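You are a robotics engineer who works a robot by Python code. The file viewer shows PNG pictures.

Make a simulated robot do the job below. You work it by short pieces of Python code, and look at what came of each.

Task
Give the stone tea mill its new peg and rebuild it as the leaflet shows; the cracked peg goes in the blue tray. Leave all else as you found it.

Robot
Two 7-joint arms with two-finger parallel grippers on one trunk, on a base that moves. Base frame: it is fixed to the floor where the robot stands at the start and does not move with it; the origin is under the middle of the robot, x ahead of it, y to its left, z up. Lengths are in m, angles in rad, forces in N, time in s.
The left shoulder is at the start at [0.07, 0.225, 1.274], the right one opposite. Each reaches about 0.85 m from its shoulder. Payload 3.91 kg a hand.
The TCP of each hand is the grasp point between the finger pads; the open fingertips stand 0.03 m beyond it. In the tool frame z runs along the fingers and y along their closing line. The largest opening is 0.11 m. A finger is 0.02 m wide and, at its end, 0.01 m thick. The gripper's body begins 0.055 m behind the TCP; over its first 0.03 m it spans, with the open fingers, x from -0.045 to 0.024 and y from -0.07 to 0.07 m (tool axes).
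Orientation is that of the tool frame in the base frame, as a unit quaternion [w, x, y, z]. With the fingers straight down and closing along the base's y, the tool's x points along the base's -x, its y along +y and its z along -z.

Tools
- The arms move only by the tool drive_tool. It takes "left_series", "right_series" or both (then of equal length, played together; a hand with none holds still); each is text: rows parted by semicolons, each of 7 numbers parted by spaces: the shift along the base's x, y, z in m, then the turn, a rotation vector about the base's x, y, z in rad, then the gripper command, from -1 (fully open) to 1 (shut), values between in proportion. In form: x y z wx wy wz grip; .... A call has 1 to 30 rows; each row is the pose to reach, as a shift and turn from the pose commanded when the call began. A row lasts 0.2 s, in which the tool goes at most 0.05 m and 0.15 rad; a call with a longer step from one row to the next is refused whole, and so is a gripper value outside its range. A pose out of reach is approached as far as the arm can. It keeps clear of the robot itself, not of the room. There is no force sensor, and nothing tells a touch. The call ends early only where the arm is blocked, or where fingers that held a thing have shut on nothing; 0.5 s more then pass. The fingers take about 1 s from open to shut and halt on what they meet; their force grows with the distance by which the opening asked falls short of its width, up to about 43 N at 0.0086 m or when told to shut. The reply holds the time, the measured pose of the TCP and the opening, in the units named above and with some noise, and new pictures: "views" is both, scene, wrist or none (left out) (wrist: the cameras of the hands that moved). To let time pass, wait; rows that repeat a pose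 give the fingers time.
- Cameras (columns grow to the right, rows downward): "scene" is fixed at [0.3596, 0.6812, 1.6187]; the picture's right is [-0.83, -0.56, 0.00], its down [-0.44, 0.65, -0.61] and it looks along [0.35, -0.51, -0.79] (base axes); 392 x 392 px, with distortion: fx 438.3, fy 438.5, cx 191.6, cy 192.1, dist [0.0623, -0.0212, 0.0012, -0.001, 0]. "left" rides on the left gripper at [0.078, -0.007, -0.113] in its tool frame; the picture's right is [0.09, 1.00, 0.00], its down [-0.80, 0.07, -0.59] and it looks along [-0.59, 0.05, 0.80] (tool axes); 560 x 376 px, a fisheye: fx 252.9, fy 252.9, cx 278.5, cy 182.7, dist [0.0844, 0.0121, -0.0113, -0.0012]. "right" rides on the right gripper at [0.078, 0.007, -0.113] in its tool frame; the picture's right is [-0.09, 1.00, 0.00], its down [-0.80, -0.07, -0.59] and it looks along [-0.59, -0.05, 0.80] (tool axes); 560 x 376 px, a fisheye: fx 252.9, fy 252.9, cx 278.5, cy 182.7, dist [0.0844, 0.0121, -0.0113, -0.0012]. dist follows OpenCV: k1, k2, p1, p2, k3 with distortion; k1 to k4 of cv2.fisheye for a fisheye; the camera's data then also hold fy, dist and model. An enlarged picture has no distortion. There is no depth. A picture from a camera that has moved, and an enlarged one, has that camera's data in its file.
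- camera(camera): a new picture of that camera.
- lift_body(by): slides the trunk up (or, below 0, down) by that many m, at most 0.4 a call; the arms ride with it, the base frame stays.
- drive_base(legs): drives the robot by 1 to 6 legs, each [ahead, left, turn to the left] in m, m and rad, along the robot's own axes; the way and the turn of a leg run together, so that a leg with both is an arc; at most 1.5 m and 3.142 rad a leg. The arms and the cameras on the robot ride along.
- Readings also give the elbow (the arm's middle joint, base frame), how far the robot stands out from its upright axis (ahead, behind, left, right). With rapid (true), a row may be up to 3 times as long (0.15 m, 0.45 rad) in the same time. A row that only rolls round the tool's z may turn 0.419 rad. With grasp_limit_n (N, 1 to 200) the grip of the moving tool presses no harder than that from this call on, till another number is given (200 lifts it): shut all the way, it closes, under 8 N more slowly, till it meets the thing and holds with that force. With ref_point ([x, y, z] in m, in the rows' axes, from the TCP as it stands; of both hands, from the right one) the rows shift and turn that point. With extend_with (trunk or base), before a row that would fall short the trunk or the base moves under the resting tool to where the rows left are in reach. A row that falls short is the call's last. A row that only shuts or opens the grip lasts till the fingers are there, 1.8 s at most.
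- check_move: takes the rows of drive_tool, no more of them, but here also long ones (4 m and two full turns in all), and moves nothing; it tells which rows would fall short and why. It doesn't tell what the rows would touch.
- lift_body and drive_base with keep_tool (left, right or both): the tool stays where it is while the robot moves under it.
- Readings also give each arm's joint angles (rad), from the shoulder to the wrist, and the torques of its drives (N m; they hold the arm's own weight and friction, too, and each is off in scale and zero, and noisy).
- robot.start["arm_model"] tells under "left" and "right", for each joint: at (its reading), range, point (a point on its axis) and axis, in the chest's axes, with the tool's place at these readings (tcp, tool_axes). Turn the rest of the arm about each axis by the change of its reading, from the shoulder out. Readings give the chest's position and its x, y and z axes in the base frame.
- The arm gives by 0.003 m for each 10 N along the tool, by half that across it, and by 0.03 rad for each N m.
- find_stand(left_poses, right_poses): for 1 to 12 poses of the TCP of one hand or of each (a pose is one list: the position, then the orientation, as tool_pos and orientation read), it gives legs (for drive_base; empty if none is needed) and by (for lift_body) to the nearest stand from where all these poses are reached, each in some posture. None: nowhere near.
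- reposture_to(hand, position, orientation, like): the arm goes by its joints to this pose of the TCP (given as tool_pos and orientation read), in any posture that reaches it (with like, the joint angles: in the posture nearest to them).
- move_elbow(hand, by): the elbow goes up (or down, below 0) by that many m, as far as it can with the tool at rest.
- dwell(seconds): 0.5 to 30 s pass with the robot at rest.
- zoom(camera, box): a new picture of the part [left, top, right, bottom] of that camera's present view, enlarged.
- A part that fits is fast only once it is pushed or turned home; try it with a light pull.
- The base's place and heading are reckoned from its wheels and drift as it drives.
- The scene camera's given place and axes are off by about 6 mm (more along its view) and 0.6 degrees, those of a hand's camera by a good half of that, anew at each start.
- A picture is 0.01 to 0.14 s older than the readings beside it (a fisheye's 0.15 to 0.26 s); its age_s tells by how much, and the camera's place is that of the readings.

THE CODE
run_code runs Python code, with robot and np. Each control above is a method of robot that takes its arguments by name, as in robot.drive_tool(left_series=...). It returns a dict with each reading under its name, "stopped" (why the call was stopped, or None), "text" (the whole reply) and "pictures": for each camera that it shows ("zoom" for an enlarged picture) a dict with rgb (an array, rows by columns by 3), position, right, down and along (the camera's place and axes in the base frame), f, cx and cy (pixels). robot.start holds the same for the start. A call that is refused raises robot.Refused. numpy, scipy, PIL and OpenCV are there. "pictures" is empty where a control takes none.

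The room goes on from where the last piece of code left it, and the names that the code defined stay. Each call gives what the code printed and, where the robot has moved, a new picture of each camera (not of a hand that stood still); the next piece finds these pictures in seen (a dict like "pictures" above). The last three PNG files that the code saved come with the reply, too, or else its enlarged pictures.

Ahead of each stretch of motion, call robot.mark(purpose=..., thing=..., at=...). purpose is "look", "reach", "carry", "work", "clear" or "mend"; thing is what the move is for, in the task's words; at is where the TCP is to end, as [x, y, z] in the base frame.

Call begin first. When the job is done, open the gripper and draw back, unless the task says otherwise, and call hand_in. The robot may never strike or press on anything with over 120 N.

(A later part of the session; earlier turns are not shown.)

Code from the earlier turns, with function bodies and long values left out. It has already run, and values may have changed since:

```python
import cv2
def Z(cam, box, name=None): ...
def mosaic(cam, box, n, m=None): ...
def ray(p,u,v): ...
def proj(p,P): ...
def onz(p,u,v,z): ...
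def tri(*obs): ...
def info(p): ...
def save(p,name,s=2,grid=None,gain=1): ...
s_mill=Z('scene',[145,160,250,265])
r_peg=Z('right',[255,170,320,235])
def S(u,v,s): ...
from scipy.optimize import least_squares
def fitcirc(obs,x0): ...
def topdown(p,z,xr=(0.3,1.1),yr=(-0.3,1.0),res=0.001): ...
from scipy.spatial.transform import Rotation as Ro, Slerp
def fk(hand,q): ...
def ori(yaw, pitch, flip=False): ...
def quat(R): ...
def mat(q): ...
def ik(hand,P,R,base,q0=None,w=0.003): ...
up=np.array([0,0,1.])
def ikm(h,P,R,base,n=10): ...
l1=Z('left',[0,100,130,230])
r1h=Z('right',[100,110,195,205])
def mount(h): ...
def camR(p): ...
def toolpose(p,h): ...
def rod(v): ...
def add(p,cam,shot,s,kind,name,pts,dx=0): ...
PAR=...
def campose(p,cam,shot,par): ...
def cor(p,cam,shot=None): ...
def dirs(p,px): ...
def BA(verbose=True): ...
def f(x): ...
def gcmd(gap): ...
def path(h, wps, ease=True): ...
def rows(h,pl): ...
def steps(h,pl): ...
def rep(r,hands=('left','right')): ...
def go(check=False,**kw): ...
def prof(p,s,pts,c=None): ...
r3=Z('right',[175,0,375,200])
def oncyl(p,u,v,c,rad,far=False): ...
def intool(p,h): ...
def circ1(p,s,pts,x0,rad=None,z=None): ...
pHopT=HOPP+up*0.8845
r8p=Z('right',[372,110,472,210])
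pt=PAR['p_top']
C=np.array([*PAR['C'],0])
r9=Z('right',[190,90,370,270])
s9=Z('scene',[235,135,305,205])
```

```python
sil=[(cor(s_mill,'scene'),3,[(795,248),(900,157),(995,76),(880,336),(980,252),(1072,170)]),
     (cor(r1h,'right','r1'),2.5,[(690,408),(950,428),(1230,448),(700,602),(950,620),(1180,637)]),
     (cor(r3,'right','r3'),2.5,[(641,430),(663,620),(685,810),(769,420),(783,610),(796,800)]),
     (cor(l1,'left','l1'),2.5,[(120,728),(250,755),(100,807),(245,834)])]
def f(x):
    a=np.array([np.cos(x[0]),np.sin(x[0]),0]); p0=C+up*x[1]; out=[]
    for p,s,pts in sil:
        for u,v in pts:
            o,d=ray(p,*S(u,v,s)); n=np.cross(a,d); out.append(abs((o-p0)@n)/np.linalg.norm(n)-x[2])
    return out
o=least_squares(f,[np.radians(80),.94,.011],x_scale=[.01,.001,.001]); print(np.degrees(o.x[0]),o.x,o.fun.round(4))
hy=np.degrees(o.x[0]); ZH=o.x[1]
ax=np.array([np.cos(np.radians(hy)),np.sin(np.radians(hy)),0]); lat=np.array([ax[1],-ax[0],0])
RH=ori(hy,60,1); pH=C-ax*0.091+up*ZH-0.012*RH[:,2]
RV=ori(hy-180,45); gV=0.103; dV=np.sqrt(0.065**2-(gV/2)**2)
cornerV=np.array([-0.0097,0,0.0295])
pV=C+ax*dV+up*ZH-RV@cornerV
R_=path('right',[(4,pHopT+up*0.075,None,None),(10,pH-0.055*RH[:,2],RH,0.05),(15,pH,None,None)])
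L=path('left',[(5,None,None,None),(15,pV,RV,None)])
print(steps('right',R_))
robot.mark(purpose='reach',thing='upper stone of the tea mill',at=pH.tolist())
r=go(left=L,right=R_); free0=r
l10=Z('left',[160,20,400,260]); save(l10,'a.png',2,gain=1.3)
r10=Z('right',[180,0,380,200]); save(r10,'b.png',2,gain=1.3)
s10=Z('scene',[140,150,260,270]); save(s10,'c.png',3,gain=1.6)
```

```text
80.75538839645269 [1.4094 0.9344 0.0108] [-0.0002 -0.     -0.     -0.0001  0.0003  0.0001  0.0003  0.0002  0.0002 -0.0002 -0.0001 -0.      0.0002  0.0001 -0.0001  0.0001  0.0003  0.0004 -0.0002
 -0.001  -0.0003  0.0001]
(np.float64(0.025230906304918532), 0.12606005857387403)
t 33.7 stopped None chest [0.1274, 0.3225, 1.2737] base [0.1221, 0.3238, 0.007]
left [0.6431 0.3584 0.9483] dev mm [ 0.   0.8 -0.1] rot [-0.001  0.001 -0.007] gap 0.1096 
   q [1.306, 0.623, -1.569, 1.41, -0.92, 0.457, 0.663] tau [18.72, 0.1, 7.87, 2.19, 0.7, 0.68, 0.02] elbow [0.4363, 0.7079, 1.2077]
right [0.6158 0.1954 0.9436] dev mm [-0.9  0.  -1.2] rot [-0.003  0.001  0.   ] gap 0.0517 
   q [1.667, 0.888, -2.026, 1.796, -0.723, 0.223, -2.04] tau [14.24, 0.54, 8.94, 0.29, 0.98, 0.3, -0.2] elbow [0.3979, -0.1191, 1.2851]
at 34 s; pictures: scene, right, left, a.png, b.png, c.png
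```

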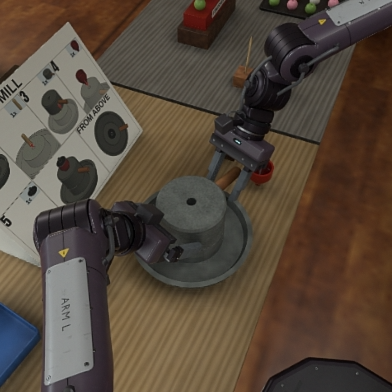

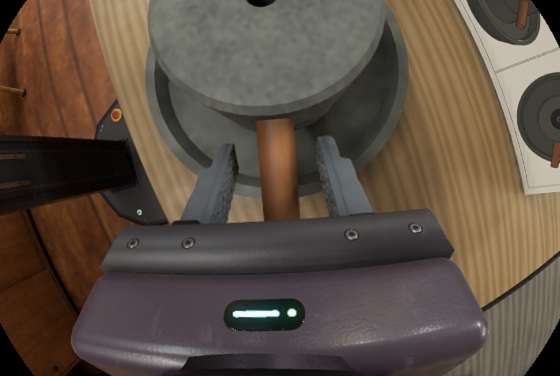

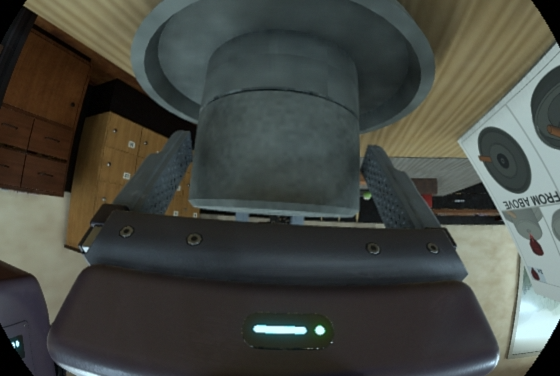

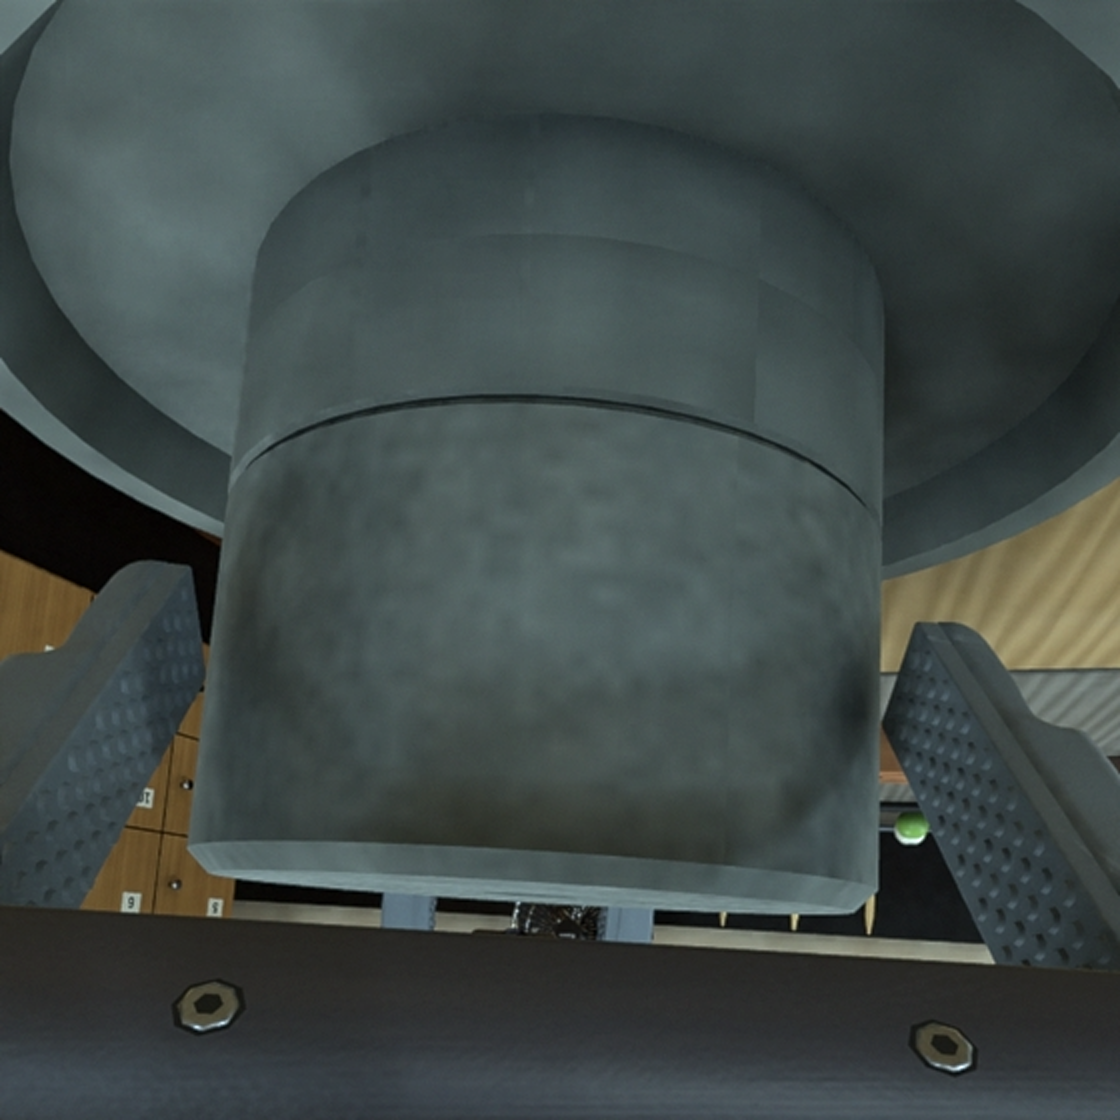

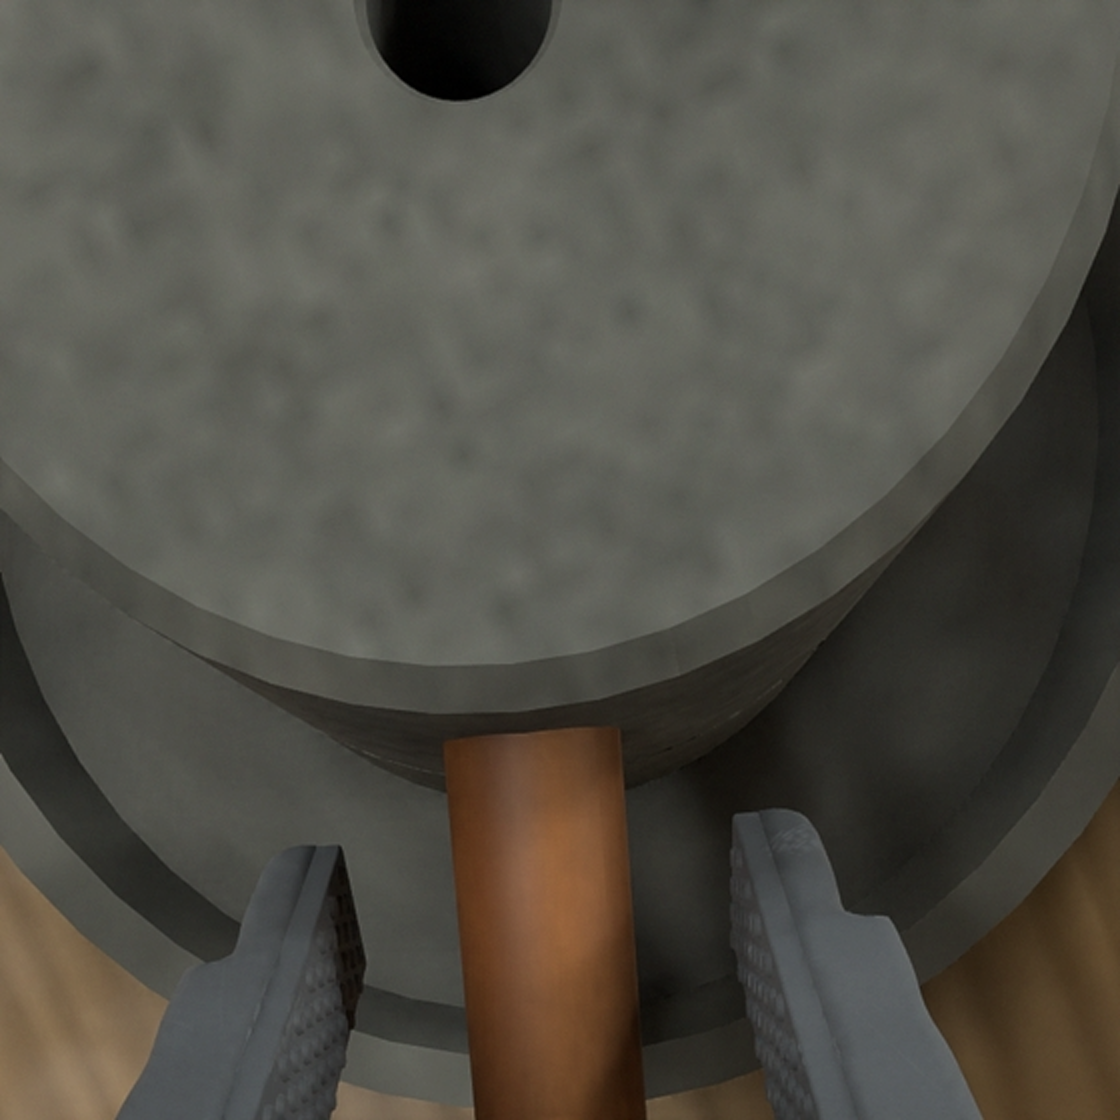

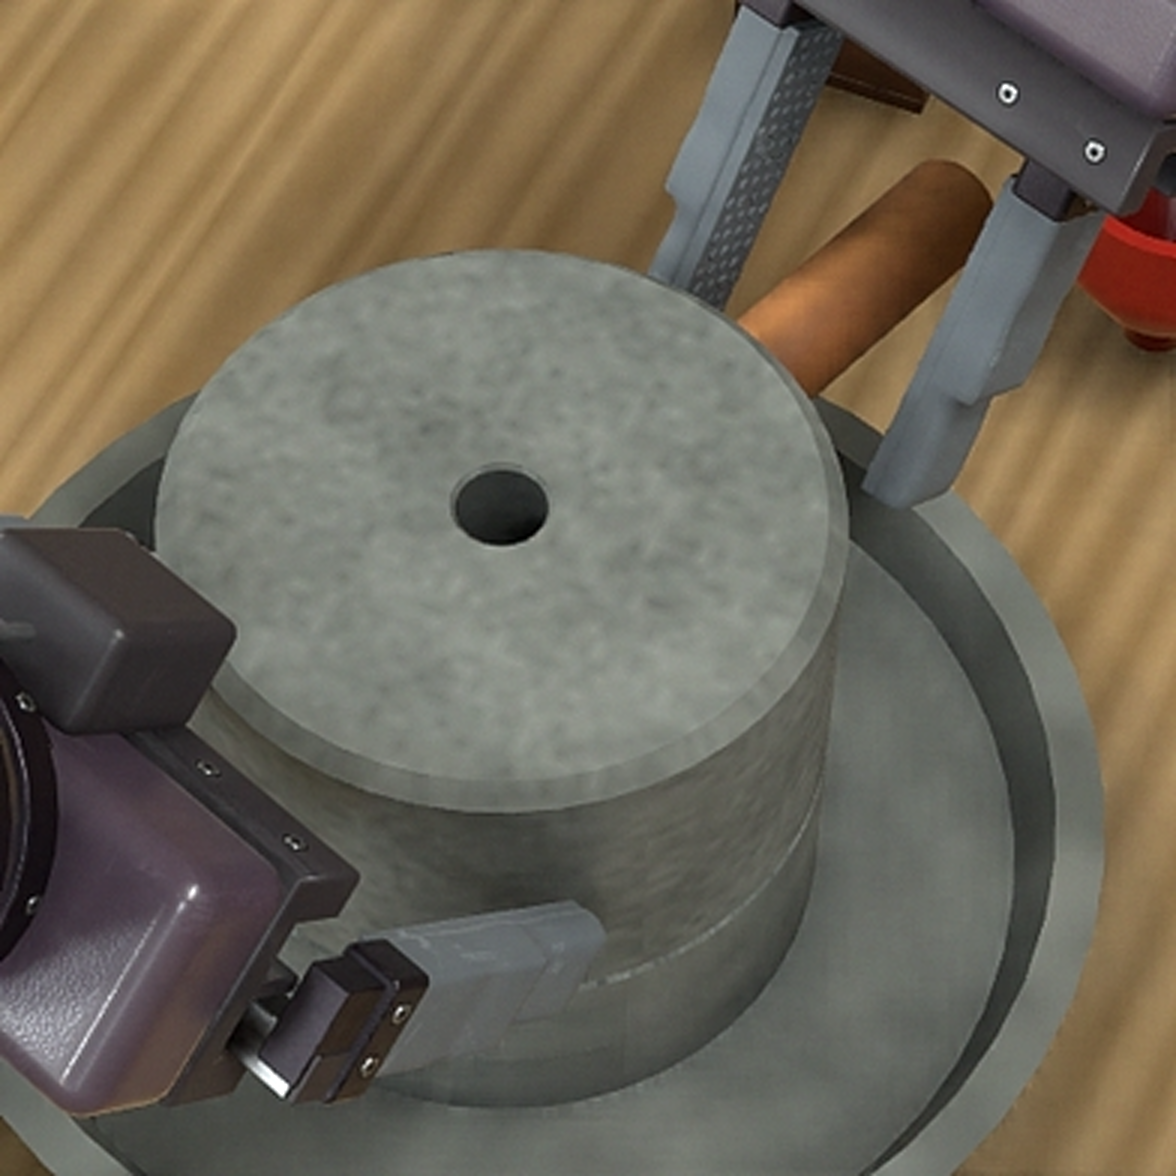

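```python
def jac(h,r):
    q=np.array(r[h+'_joint angles']); Rc=np.array(r['chest axes']).T; p,R,_=fk(h,q); J=np.zeros((6,7))
    for i in range(7):
        d=np.zeros(7); d[i]=1e-5; p2,R2,_=fk(h,q+d); J[:3,i]=Rc@(p2-p)/1e-5; J[3:,i]=Rc@Ro.from_matrix(R2@R.T).as_rotvec()/1e-5
    return J
def force(h,r,r0,off):
    J=jac(h,r); v=mat(r[h+'_orientation'])@np.array(off); Jp=J[:3]+np.cross(J[3:].T,v).T
    w=1/np.array([1,1,.7,.7,.25,.25,.1]); dt=np.array(r[h+'_joint torques'])-np.array(r0[h+'_joint torques'])
    F=np.linalg.lstsq(Jp.T*w[:,None],dt*w,rcond=None)[0]; return np.array([F@lat,F@ax,F[2]]).round(1)
def forces(r,r0): print('F(lat,ax,z) left',force('left',r,r0,cornerV),'right',force('right',r,r0,[0,0,.012]))
robot.mark(purpose='reach',thing='upper stone of the tea mill',at=pH.tolist())
r=go(left=path('left',[(1,None,None,0.104)]),right=path('right',[(1,None,None,0.0)]),grasp_limit_n=200); forces(r,free0)
r=go(left=path('left',[(4,pV-ax*0.005,None,0.094)]),right=path('right',[(4,pH+ax*0.005,None,None)])); forces(r,free0)
l11=Z('left',[160,20,400,260]); save(l11,'a.png',2,gain=1.3)
r11=Z('right',[180,0,380,200]); save(r11,'b.png',2,gain=1.3)
s11=Z('scene',[140,150,260,270]); save(s11,'c.png',3,gain=1.6)
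```

```text
t 34.9 stopped None chest [0.1283, 0.3241, 1.2738] base [0.1222, 0.3238, 0.007]
left [0.6432 0.3584 0.9478] dev mm [ 0.1  0.8 -0.6] rot [-0.001  0.004  0.   ] gap 0.1038 
   q [1.302, 0.625, -1.566, 1.415, -0.918, 0.45, 0.67] tau [18.45, 0.38, 7.48, 2.33, 0.82, 0.57, 0.02] elbow [0.4368, 0.7101, 1.2085]
right [0.6162 0.1953 0.9429] dev mm [-0.5 -0.1 -1.9] rot [-0.003  0.001  0.   ] gap 0.0216 
   q [1.667, 0.887, -2.025, 1.794, -0.723, 0.223, -2.039] tau [14.19, 0.13, 8.54, 1.24, 0.53, 0.64, -0.19] elbow [0.3976, -0.1171, 1.2836]
F(lat,ax,z) left [ 0.5 -0.5 -0.9] right [-2.4 -1.2  1.2]
t 36.0 stopped None chest [0.1273, 0.325, 1.2733] base [0.1221, 0.3239, 0.007]
left [0.6433 0.3598 0.9468] dev mm [ 1.   7.1 -1.6] rot [0.009 0.005 0.004] gap 0.0973 
   q [1.306, 0.625, -1.567, 1.412, -0.927, 0.447, 0.672] tau [18.09, -6.58, 9.05, 5.59, 2.47, 1.85, 0.02] elbow [0.4368, 0.7101, 1.2085]
right [0.6161 0.1953 0.9429] dev mm [-1.4 -5.  -1.9] rot [-0.001  0.002 -0.001] gap 0.0216 
   q [1.665, 0.887, -2.023, 1.791, -0.724, 0.225, -2.04] tau [13.67, -4.97, 11.75, 3.66, 3.11, 1.39, 0.01] elbow [0.3976, -0.1171, 1.2836]
F(lat,ax,z) left [  1.8 -13.1  -1.5] right [-1.4 12.6 -1.9]
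at 36 s; pictures: scene, right, left, a.png, b.png, c.png
```

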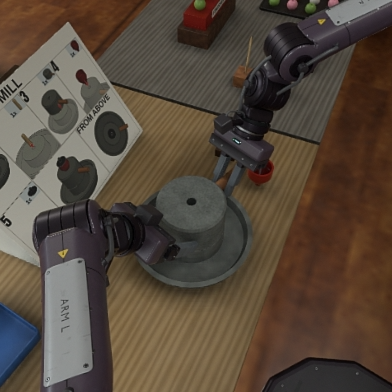

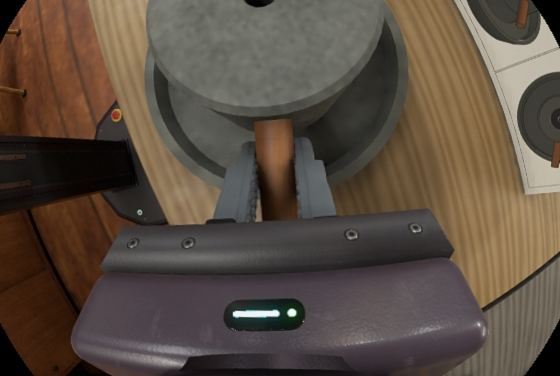

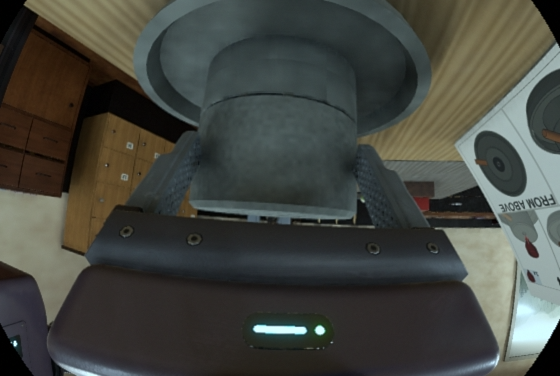

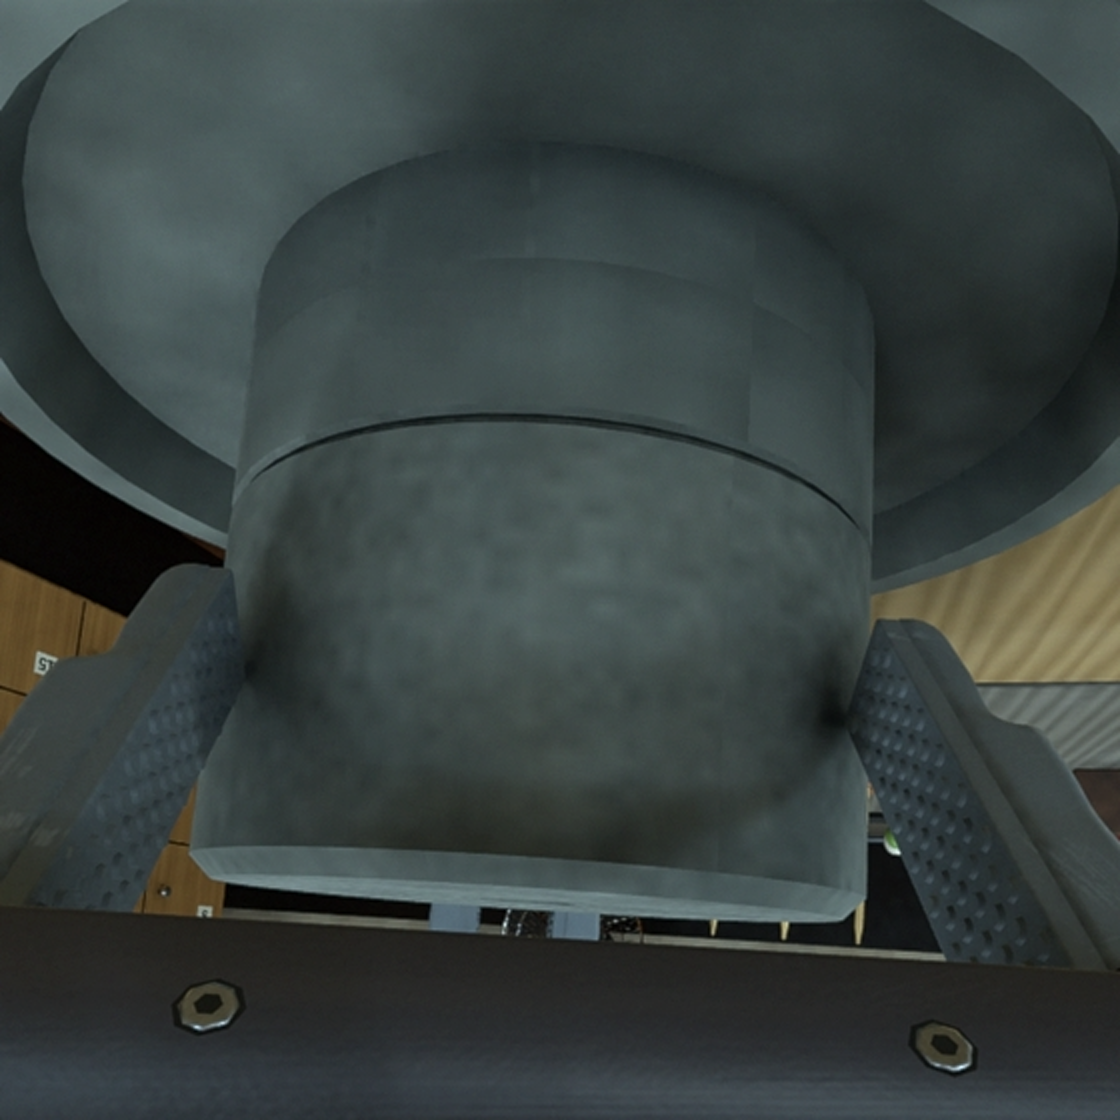

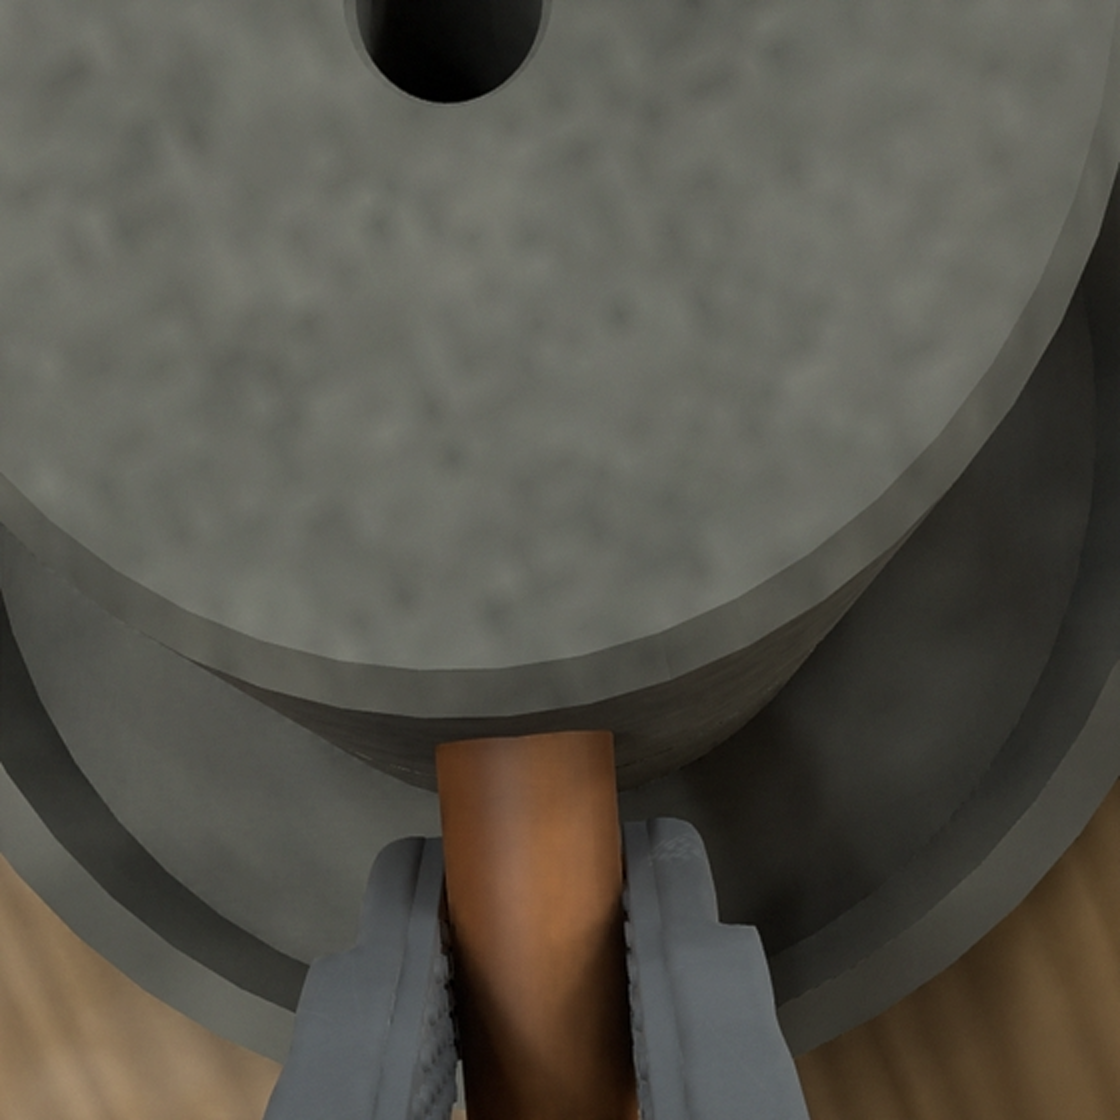

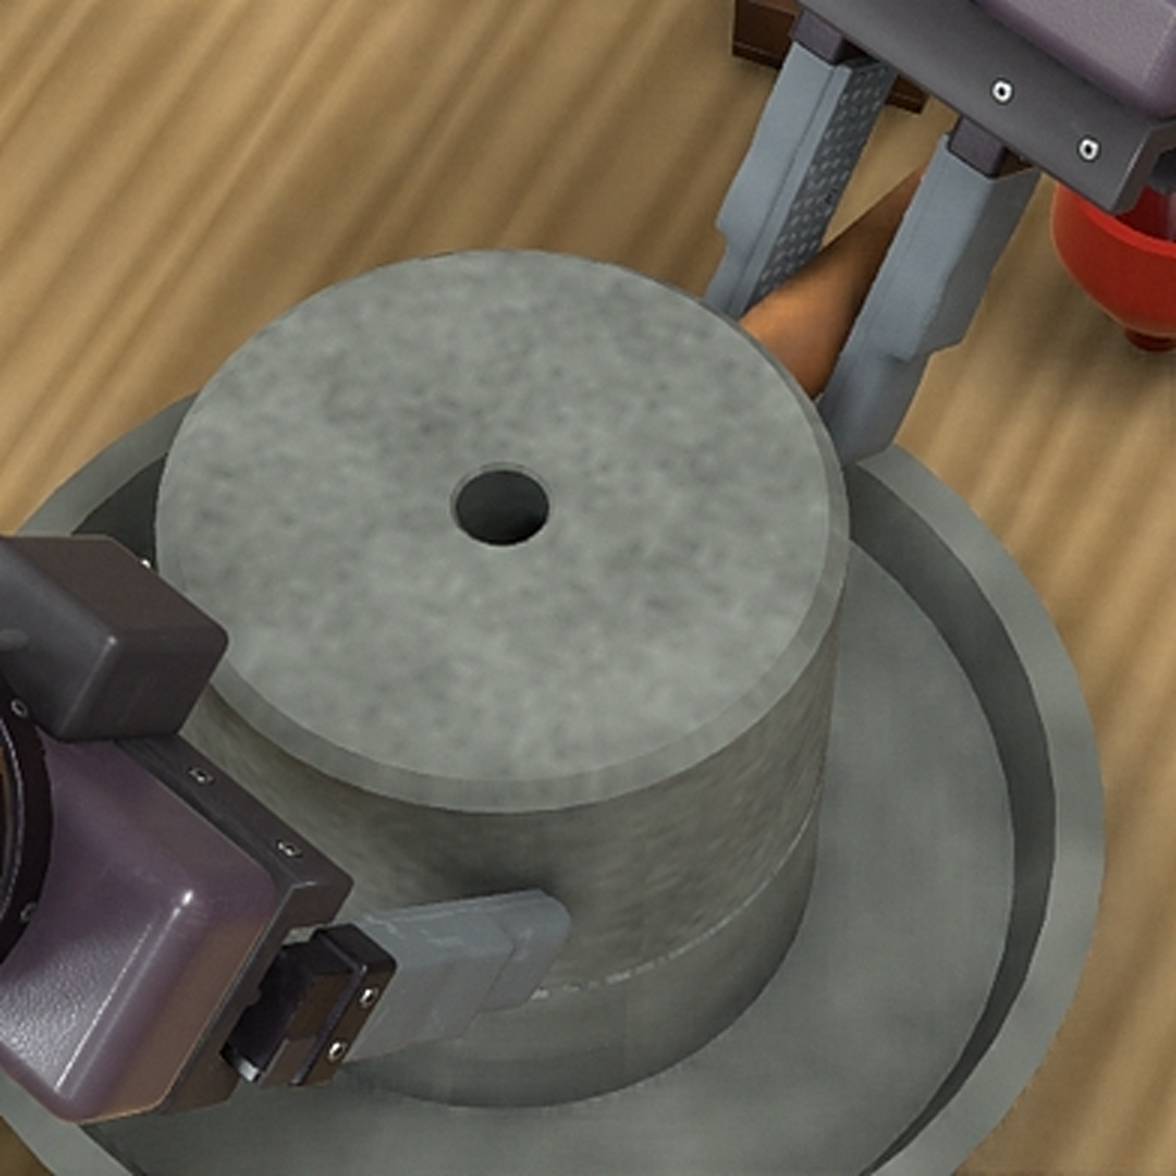

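```python
robot.mark(purpose='carry',thing='upper stone of the tea mill',at=(pH+up*0.015).tolist())
r=go(left=path('left',[(4,pV-ax*0.015,None,0.091),(9,pV-ax*0.015+up*0.013,None,None)]),right=path('right',[(4,pH+ax*0.014,None,None),(9,pH+ax*0.014+up*0.010,None,None)])); forces(r,free0)
l12=Z('left',[160,20,400,260]); save(l12,'a.png',2,gain=1.3)
r12=Z('right',[180,0,380,200]); save(r12,'b.png',2,gain=1.3)
s12=Z('scene',[140,150,260,270]); save(s12,'c.png',3,gain=1.6)
```

```text
t 38.3 stopped None chest [0.1287, 0.3228, 1.2762] base [0.1222, 0.3238, 0.007]
left [0.6438 0.3591 0.9536] dev mm [ 3.1 16.3 -7.8] rot [0.052 0.007 0.01 ] gap 0.0967 
   q [1.323, 0.621, -1.564, 1.435, -0.958, 0.408, 0.7] tau [23.24, -16.26, 17.61, 12.01, 6.75, 5.87, 0.15] elbow [0.4372, 0.7063, 1.2136]
right [0.6156 0.1949 0.9471] dev mm [ -3.3 -14.3  -7.7] rot [-0.03   0.02  -0.008] gap 0.0216 
   q [1.693, 0.866, -2.039, 1.799, -0.749, 0.222, -2.004] tau [20.06, -10.1, 21.32, 6.27, 8.91, 2.94, -0.07] elbow [0.4023, -0.1132, 1.2908]
F(lat,ax,z) left [  2.2 -30.9  12.9] right [ 1.  31.1  9. ]
at 38 s; pictures: scene, right, left, a.png, b.png, c.png
```

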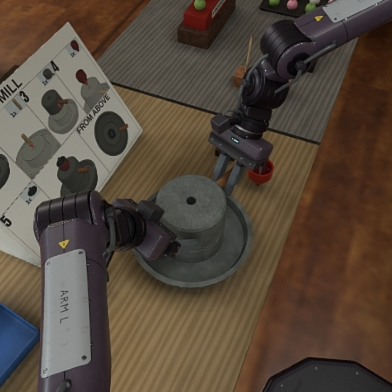

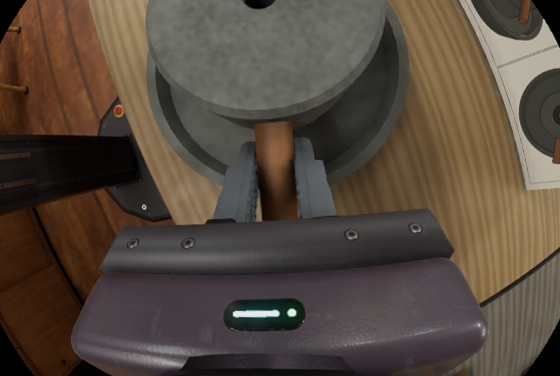

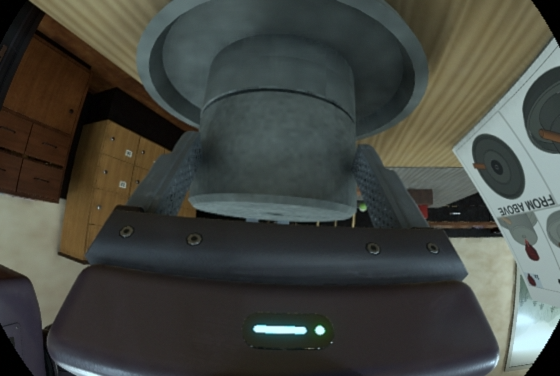

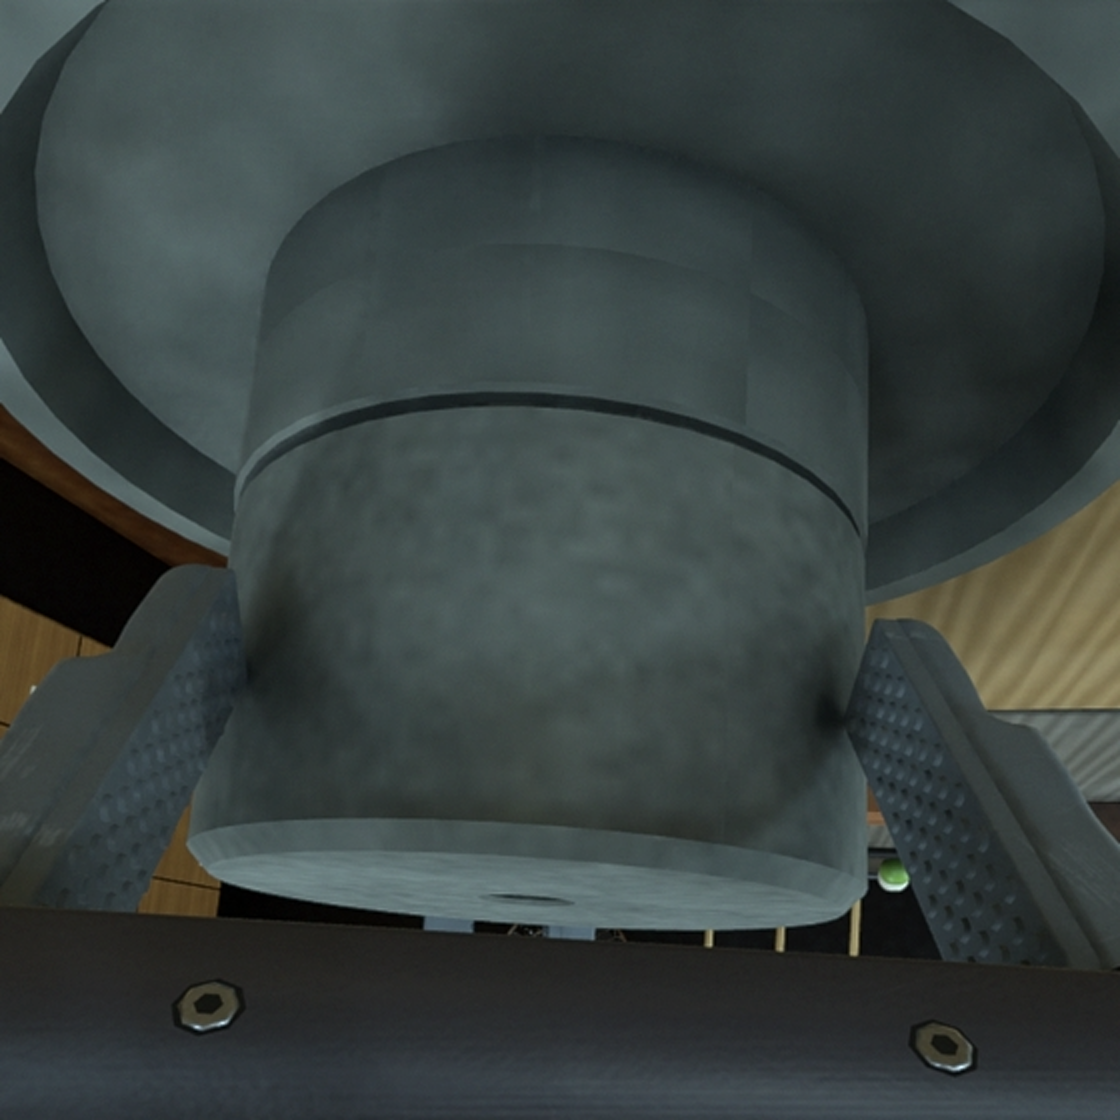

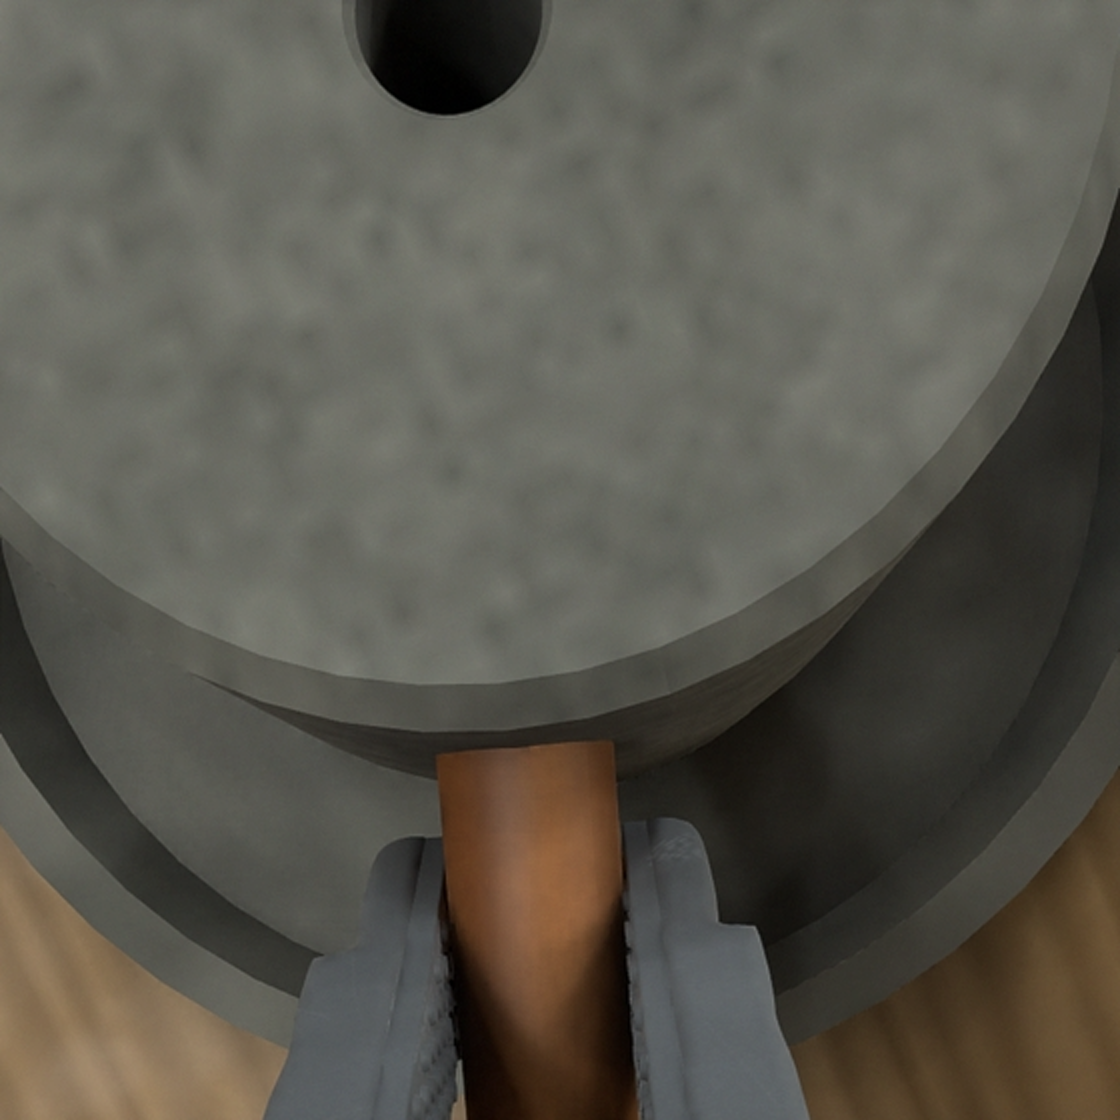

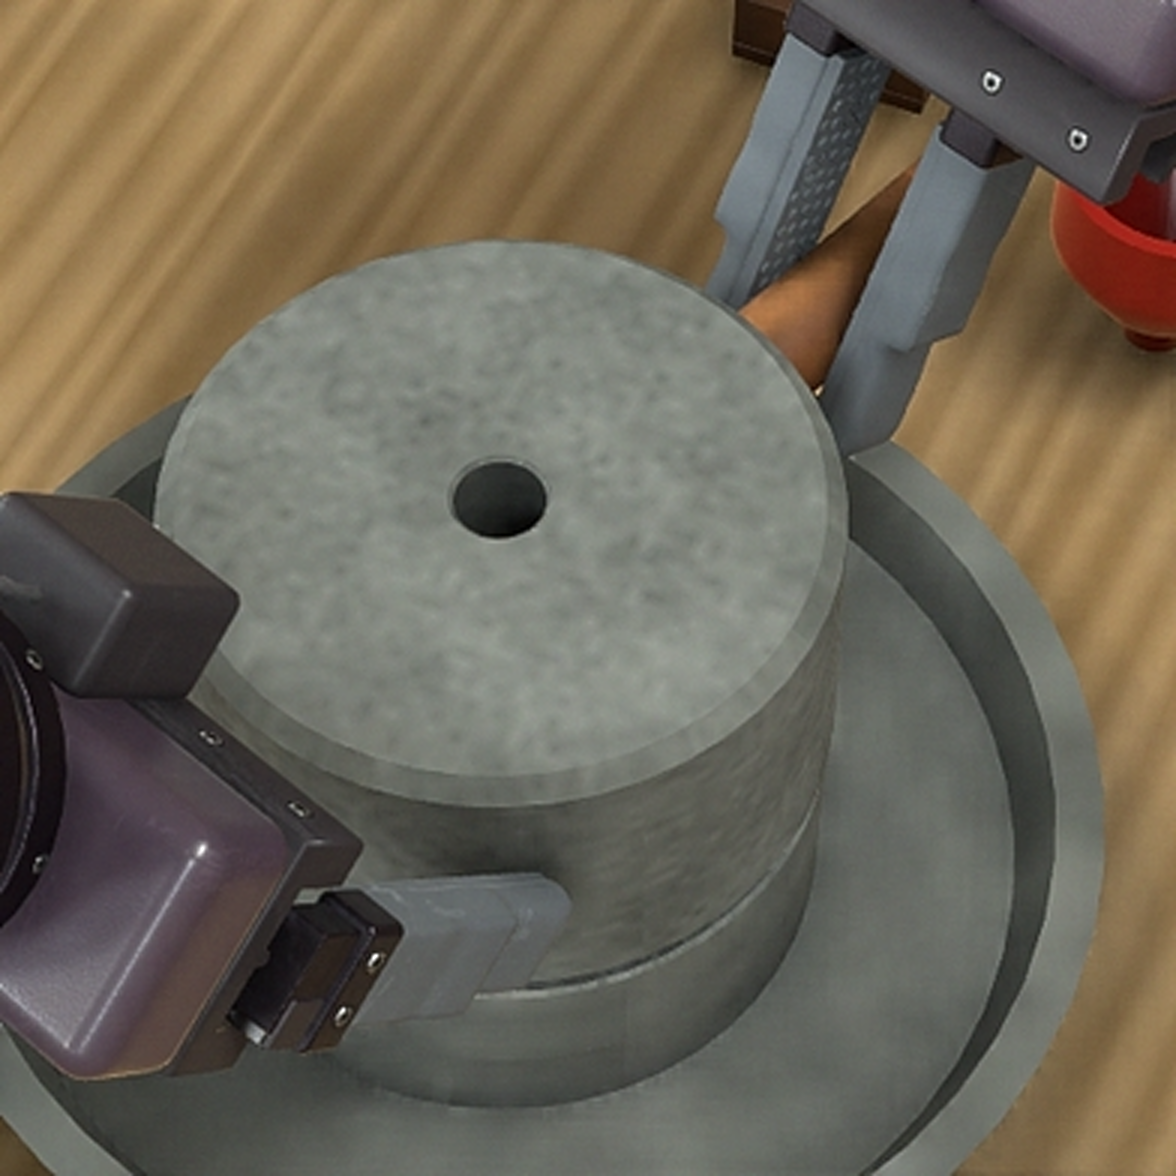

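```python
def prep(p):
    g=cv2.cvtColor(p['rgb'],cv2.COLOR_RGB2GRAY).astype(np.float32); a=cv2.GaussianBlur(g,(0,0),1.5); b=cv2.GaussianBlur(g,(0,0),12)
    return np.clip(128+1200*(a/b-1),0,255).astype(np.uint8)
def track(p0,p1,uv,guess=None,win=41):
    uv=np.float32(uv); g=uv.copy() if guess is None else np.float32(guess)
    a,st,_=cv2.calcOpticalFlowPyrLK(prep(p0),prep(p1),uv,g.copy(),winSize=(win,win),maxLevel=1,flags=cv2.OPTFLOW_USE_INITIAL_FLOW)
    b,st2,_=cv2.calcOpticalFlowPyrLK(prep(p1),prep(p0),a,uv.copy(),winSize=(win,win),maxLevel=1,flags=cv2.OPTFLOW_USE_INITIAL_FLOW)
    return a,(st.ravel()>0)&(np.linalg.norm(b-uv,axis=1)<0.7)
def fitstone(p,s,top,bot,x0=None):
    # pose of the stone from its top chamfer circle and lower edge; returns centre of top circle, axis
    def f(x):
        n=rod([x[3],x[4],0])[:,2]; out=[]
        for pts,dz in((top,0),(bot,-0.0640)):
            c=x[:3]+n*dz; R=rod([x[3],x[4],0]); th=np.linspace(0,2*np.pi,1441)
            uv=proj(p,c+0.0649*(np.outer(np.cos(th),R[:,0])+np.outer(np.sin(th),R[:,1])))
            for u,v in pts:
                w=np.array(S(u,v,s)); i=np.argmin(np.linalg.norm(uv[:-1]-w,axis=1)); t=uv[i+1]-uv[i]; t/=np.linalg.norm(t); e=w-uv[i]; out.append(t[0]*e[1]-t[1]*e[0])
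        return out
    o=least_squares(f,[*C[:2],.962,0,0] if x0 is None else x0,x_scale=[.001]*3+[.01]*2,diff_step=None); return o.x,np.abs(o.fun).max()
for nm,p,top,bot in [('l11',l11,[(191,849),(300,845),(450,849),(600,857),(750,872),(865,895)],[(270,470),(380,433),(510,421),(640,435),(750,466),(830,507)]),
                     ('l12',l12,[(187,845),(300,821),(450,820),(600,828),(750,848),(867,885)],[(270,464),(380,418),(510,405),(640,419),(750,454),(830,507)])]:
    x,e=fitstone(cor(p,'left'),2,top,bot); tp,tR=toolpose(p,'left'); k=tp+tR@cornerV; n=rod([x[3],x[4],0])
    print(nm,x,e,'contact rel top',(n.T@(k-x[:3]))@np.stack([lat,ax,up],1))
save(np.hstack([l11['rgb'][280:480,60:260],l12['rgb'][280:480,60:260]]),'a.png',4,gain=1.8)
save(np.hstack([s11['rgb'][250:360,130:240],s12['rgb'][250:360,130:240]]),'b.png',7,gain=1.8)
```

```text
l11 [ 0.6318  0.2887  0.9608 -0.0084  0.0045] 0.9989580680686342 contact rel top [ 0.0001  0.0443 -0.0266]
l12 [ 0.6322  0.2941  0.9657 -0.0645  0.0266] 0.882006734226137 contact rel top [ 0.0007  0.0411 -0.0256]
at 38 s; pictures: a.png, b.png
```

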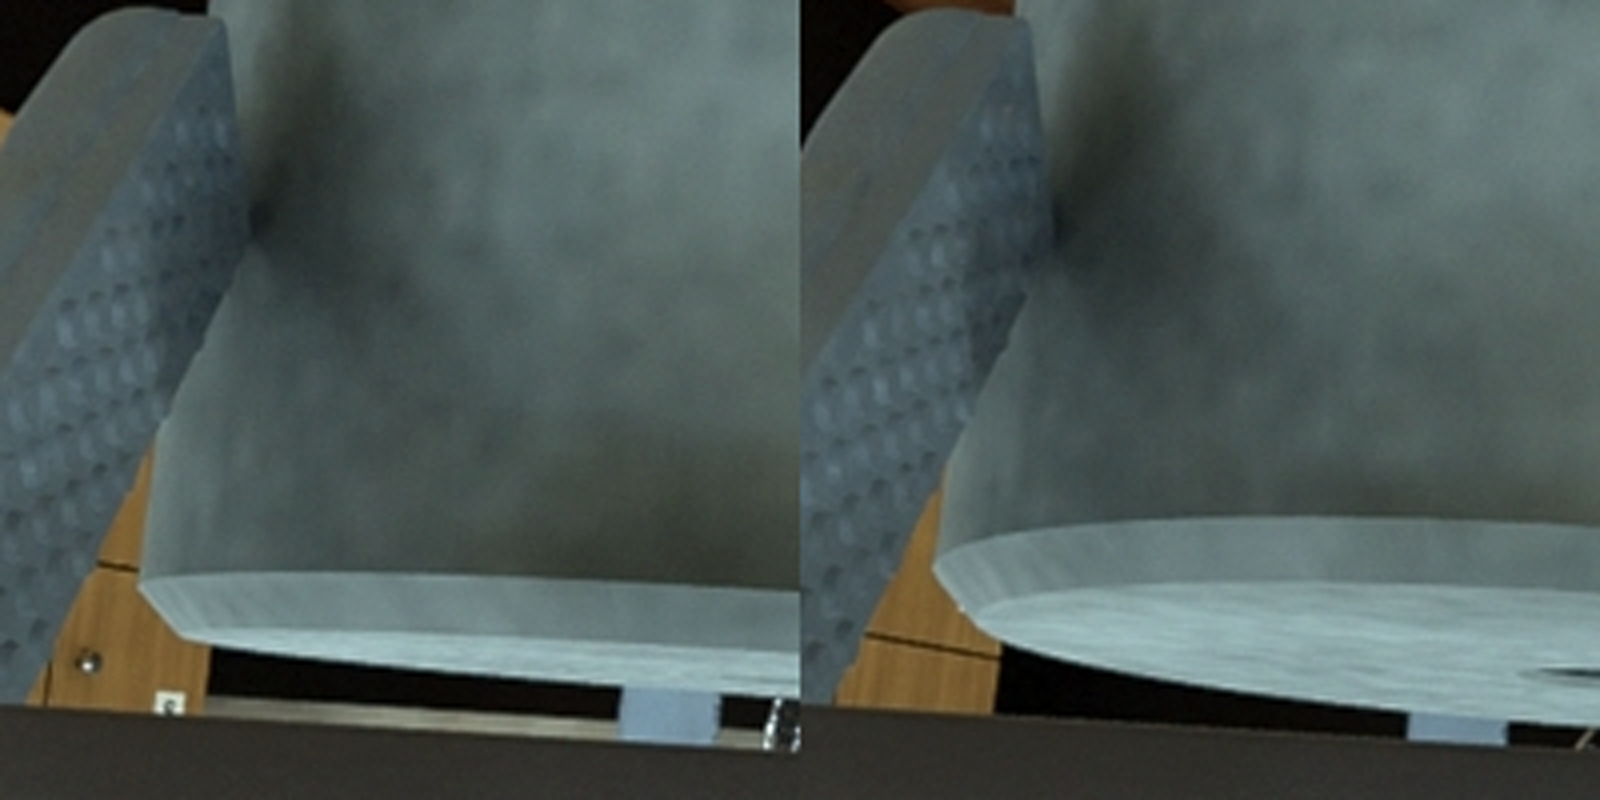

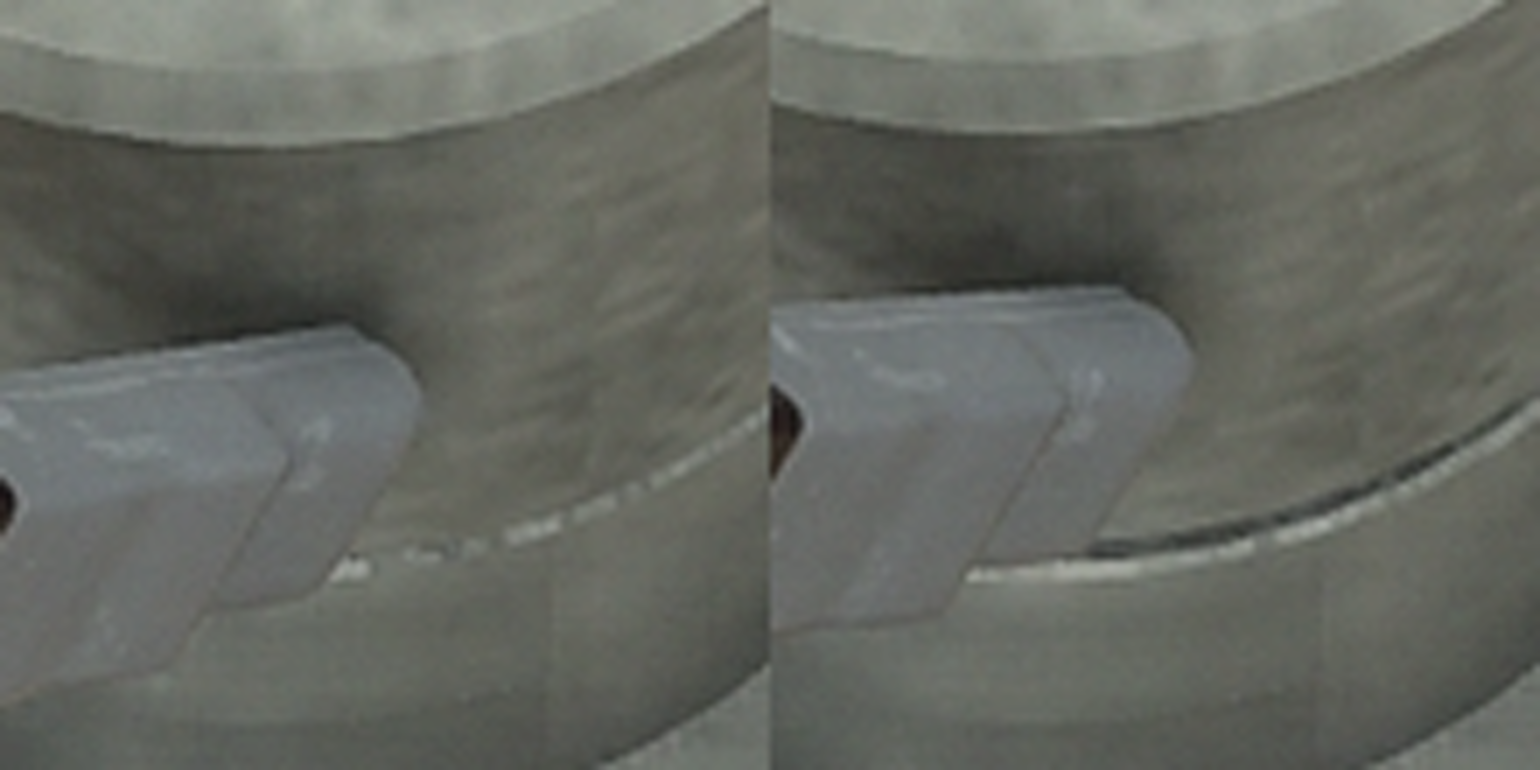

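```python
r=go(left=path('left',[(6,pV-ax*0.016+up*0.033,None,0.090)]),right=path('right',[(6,pH+ax*0.015+up*0.028,None,None)])); forces(r,free0)
l13=Z('left',[160,20,400,260]); save(l13,'a.png',2,gain=1.3)
r13=Z('right',[180,0,380,200]); save(r13,'b.png',2,gain=1.3)
s13=Z('scene',[140,150,260,270]); save(s13,'c.png',3,gain=1.6)
```

```text
t 40.4 stopped stopped in row 6 (right hand): the held thing left the tool; the commanded pose is now the measured one chest [0.126, 0.3249, 1.2769] base [0.122, 0.3238, 0.007]
left [0.6435 0.3504 0.9885] dev mm [3.  8.6 7.1] rot [ 0.012  0.011 -0.01 ] gap 0.0907 
   q [1.363, 0.611, -1.529, 1.436, -0.993, 0.464, 0.719] tau [16.91, -0.49, 7.0, 1.28, 1.37, -0.19, 0.02] elbow [0.4391, 0.7079, 1.2227]
right [0.6188 0.2039 0.9766] dev mm [-0.3 -6.3  3.8] rot [-0.015 -0.003 -0.004] gap 0.0001 
   q [1.737, 0.874, -2.007, 1.819, -0.778, 0.243, -1.981] tau [12.93, -0.32, 7.82, 0.0, 0.95, 0.07, -0.2] elbow [0.3993, -0.1175, 1.3019]
t: 40.4
left_tool_pos: [0.6435, 0.3504, 0.9885]
left_orientation: [0.239, 0.707, 0.598, -0.293]
left_finger_gap: 0.0907
left_joint angles: [1.363, 0.611, -1.529, 1.436, -0.993, 0.464, 0.719]
left_joint torques: [16.91, -0.49, 7.0, 1.28, 1.37, -0.19, 0.02]
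left_elbow: [0.4391, 0.7079, 1.2227]
right_tool_pos: [0.6188, 0.2039, 0.9766]
right_orientation: [-0.161, 0.738, 0.626, 0.194]
right_finger_gap: 0.0001
right_joint angles: [1.737, 0.874, -2.007, 1.819, -0.778, 0.243, -1.981]
right_joint torques: [12.93, -0.32, 7.82, 0.0, 0.95, 0.07, -0.2]
right_elbow: [0.3993, -0.1175, 1.3019]
left joints allow a turn about the tool's z of: [4.363, -2.443]
right joints allow a turn about the tool's z of: [5.236, -1.222]
trunk travel left (down, up): [-0.773, 0.167]
robot x, y, heading: [0.122, 0.3238, 0.007]
stands out: [0.604, 0.265, 0.45, 0.521]
chest position: [0.126, 0.3249, 1.2769]
chest axes: [[1.0, 0.0057, -0.0031], [-0.0057, 1.0, 0.0], [0.0031, 0.0001, 1.0]]
stopped in row 6 (right hand): the held thing left the tool; the commanded pose is now the measured one
Traceback (most recent call last):
  File "code34", line 2, in <module>
    r=go(left=path('left',[(6,pV-ax*0.016+up*0.033,None,0.090)]),right=path('right',[(6,pH+ax*0.015+up*0.028,None,None)])); forces(r,free0)
  File "code15", line 35, in go
    if r['stopped']: print(r['text']); raise RuntimeError('stopped')
                                       ^^^^^^^^^^^^^^^^^^^^^^^^^^^^^
RuntimeError: stopped
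at 40 s; pictures: scene, right, left
```

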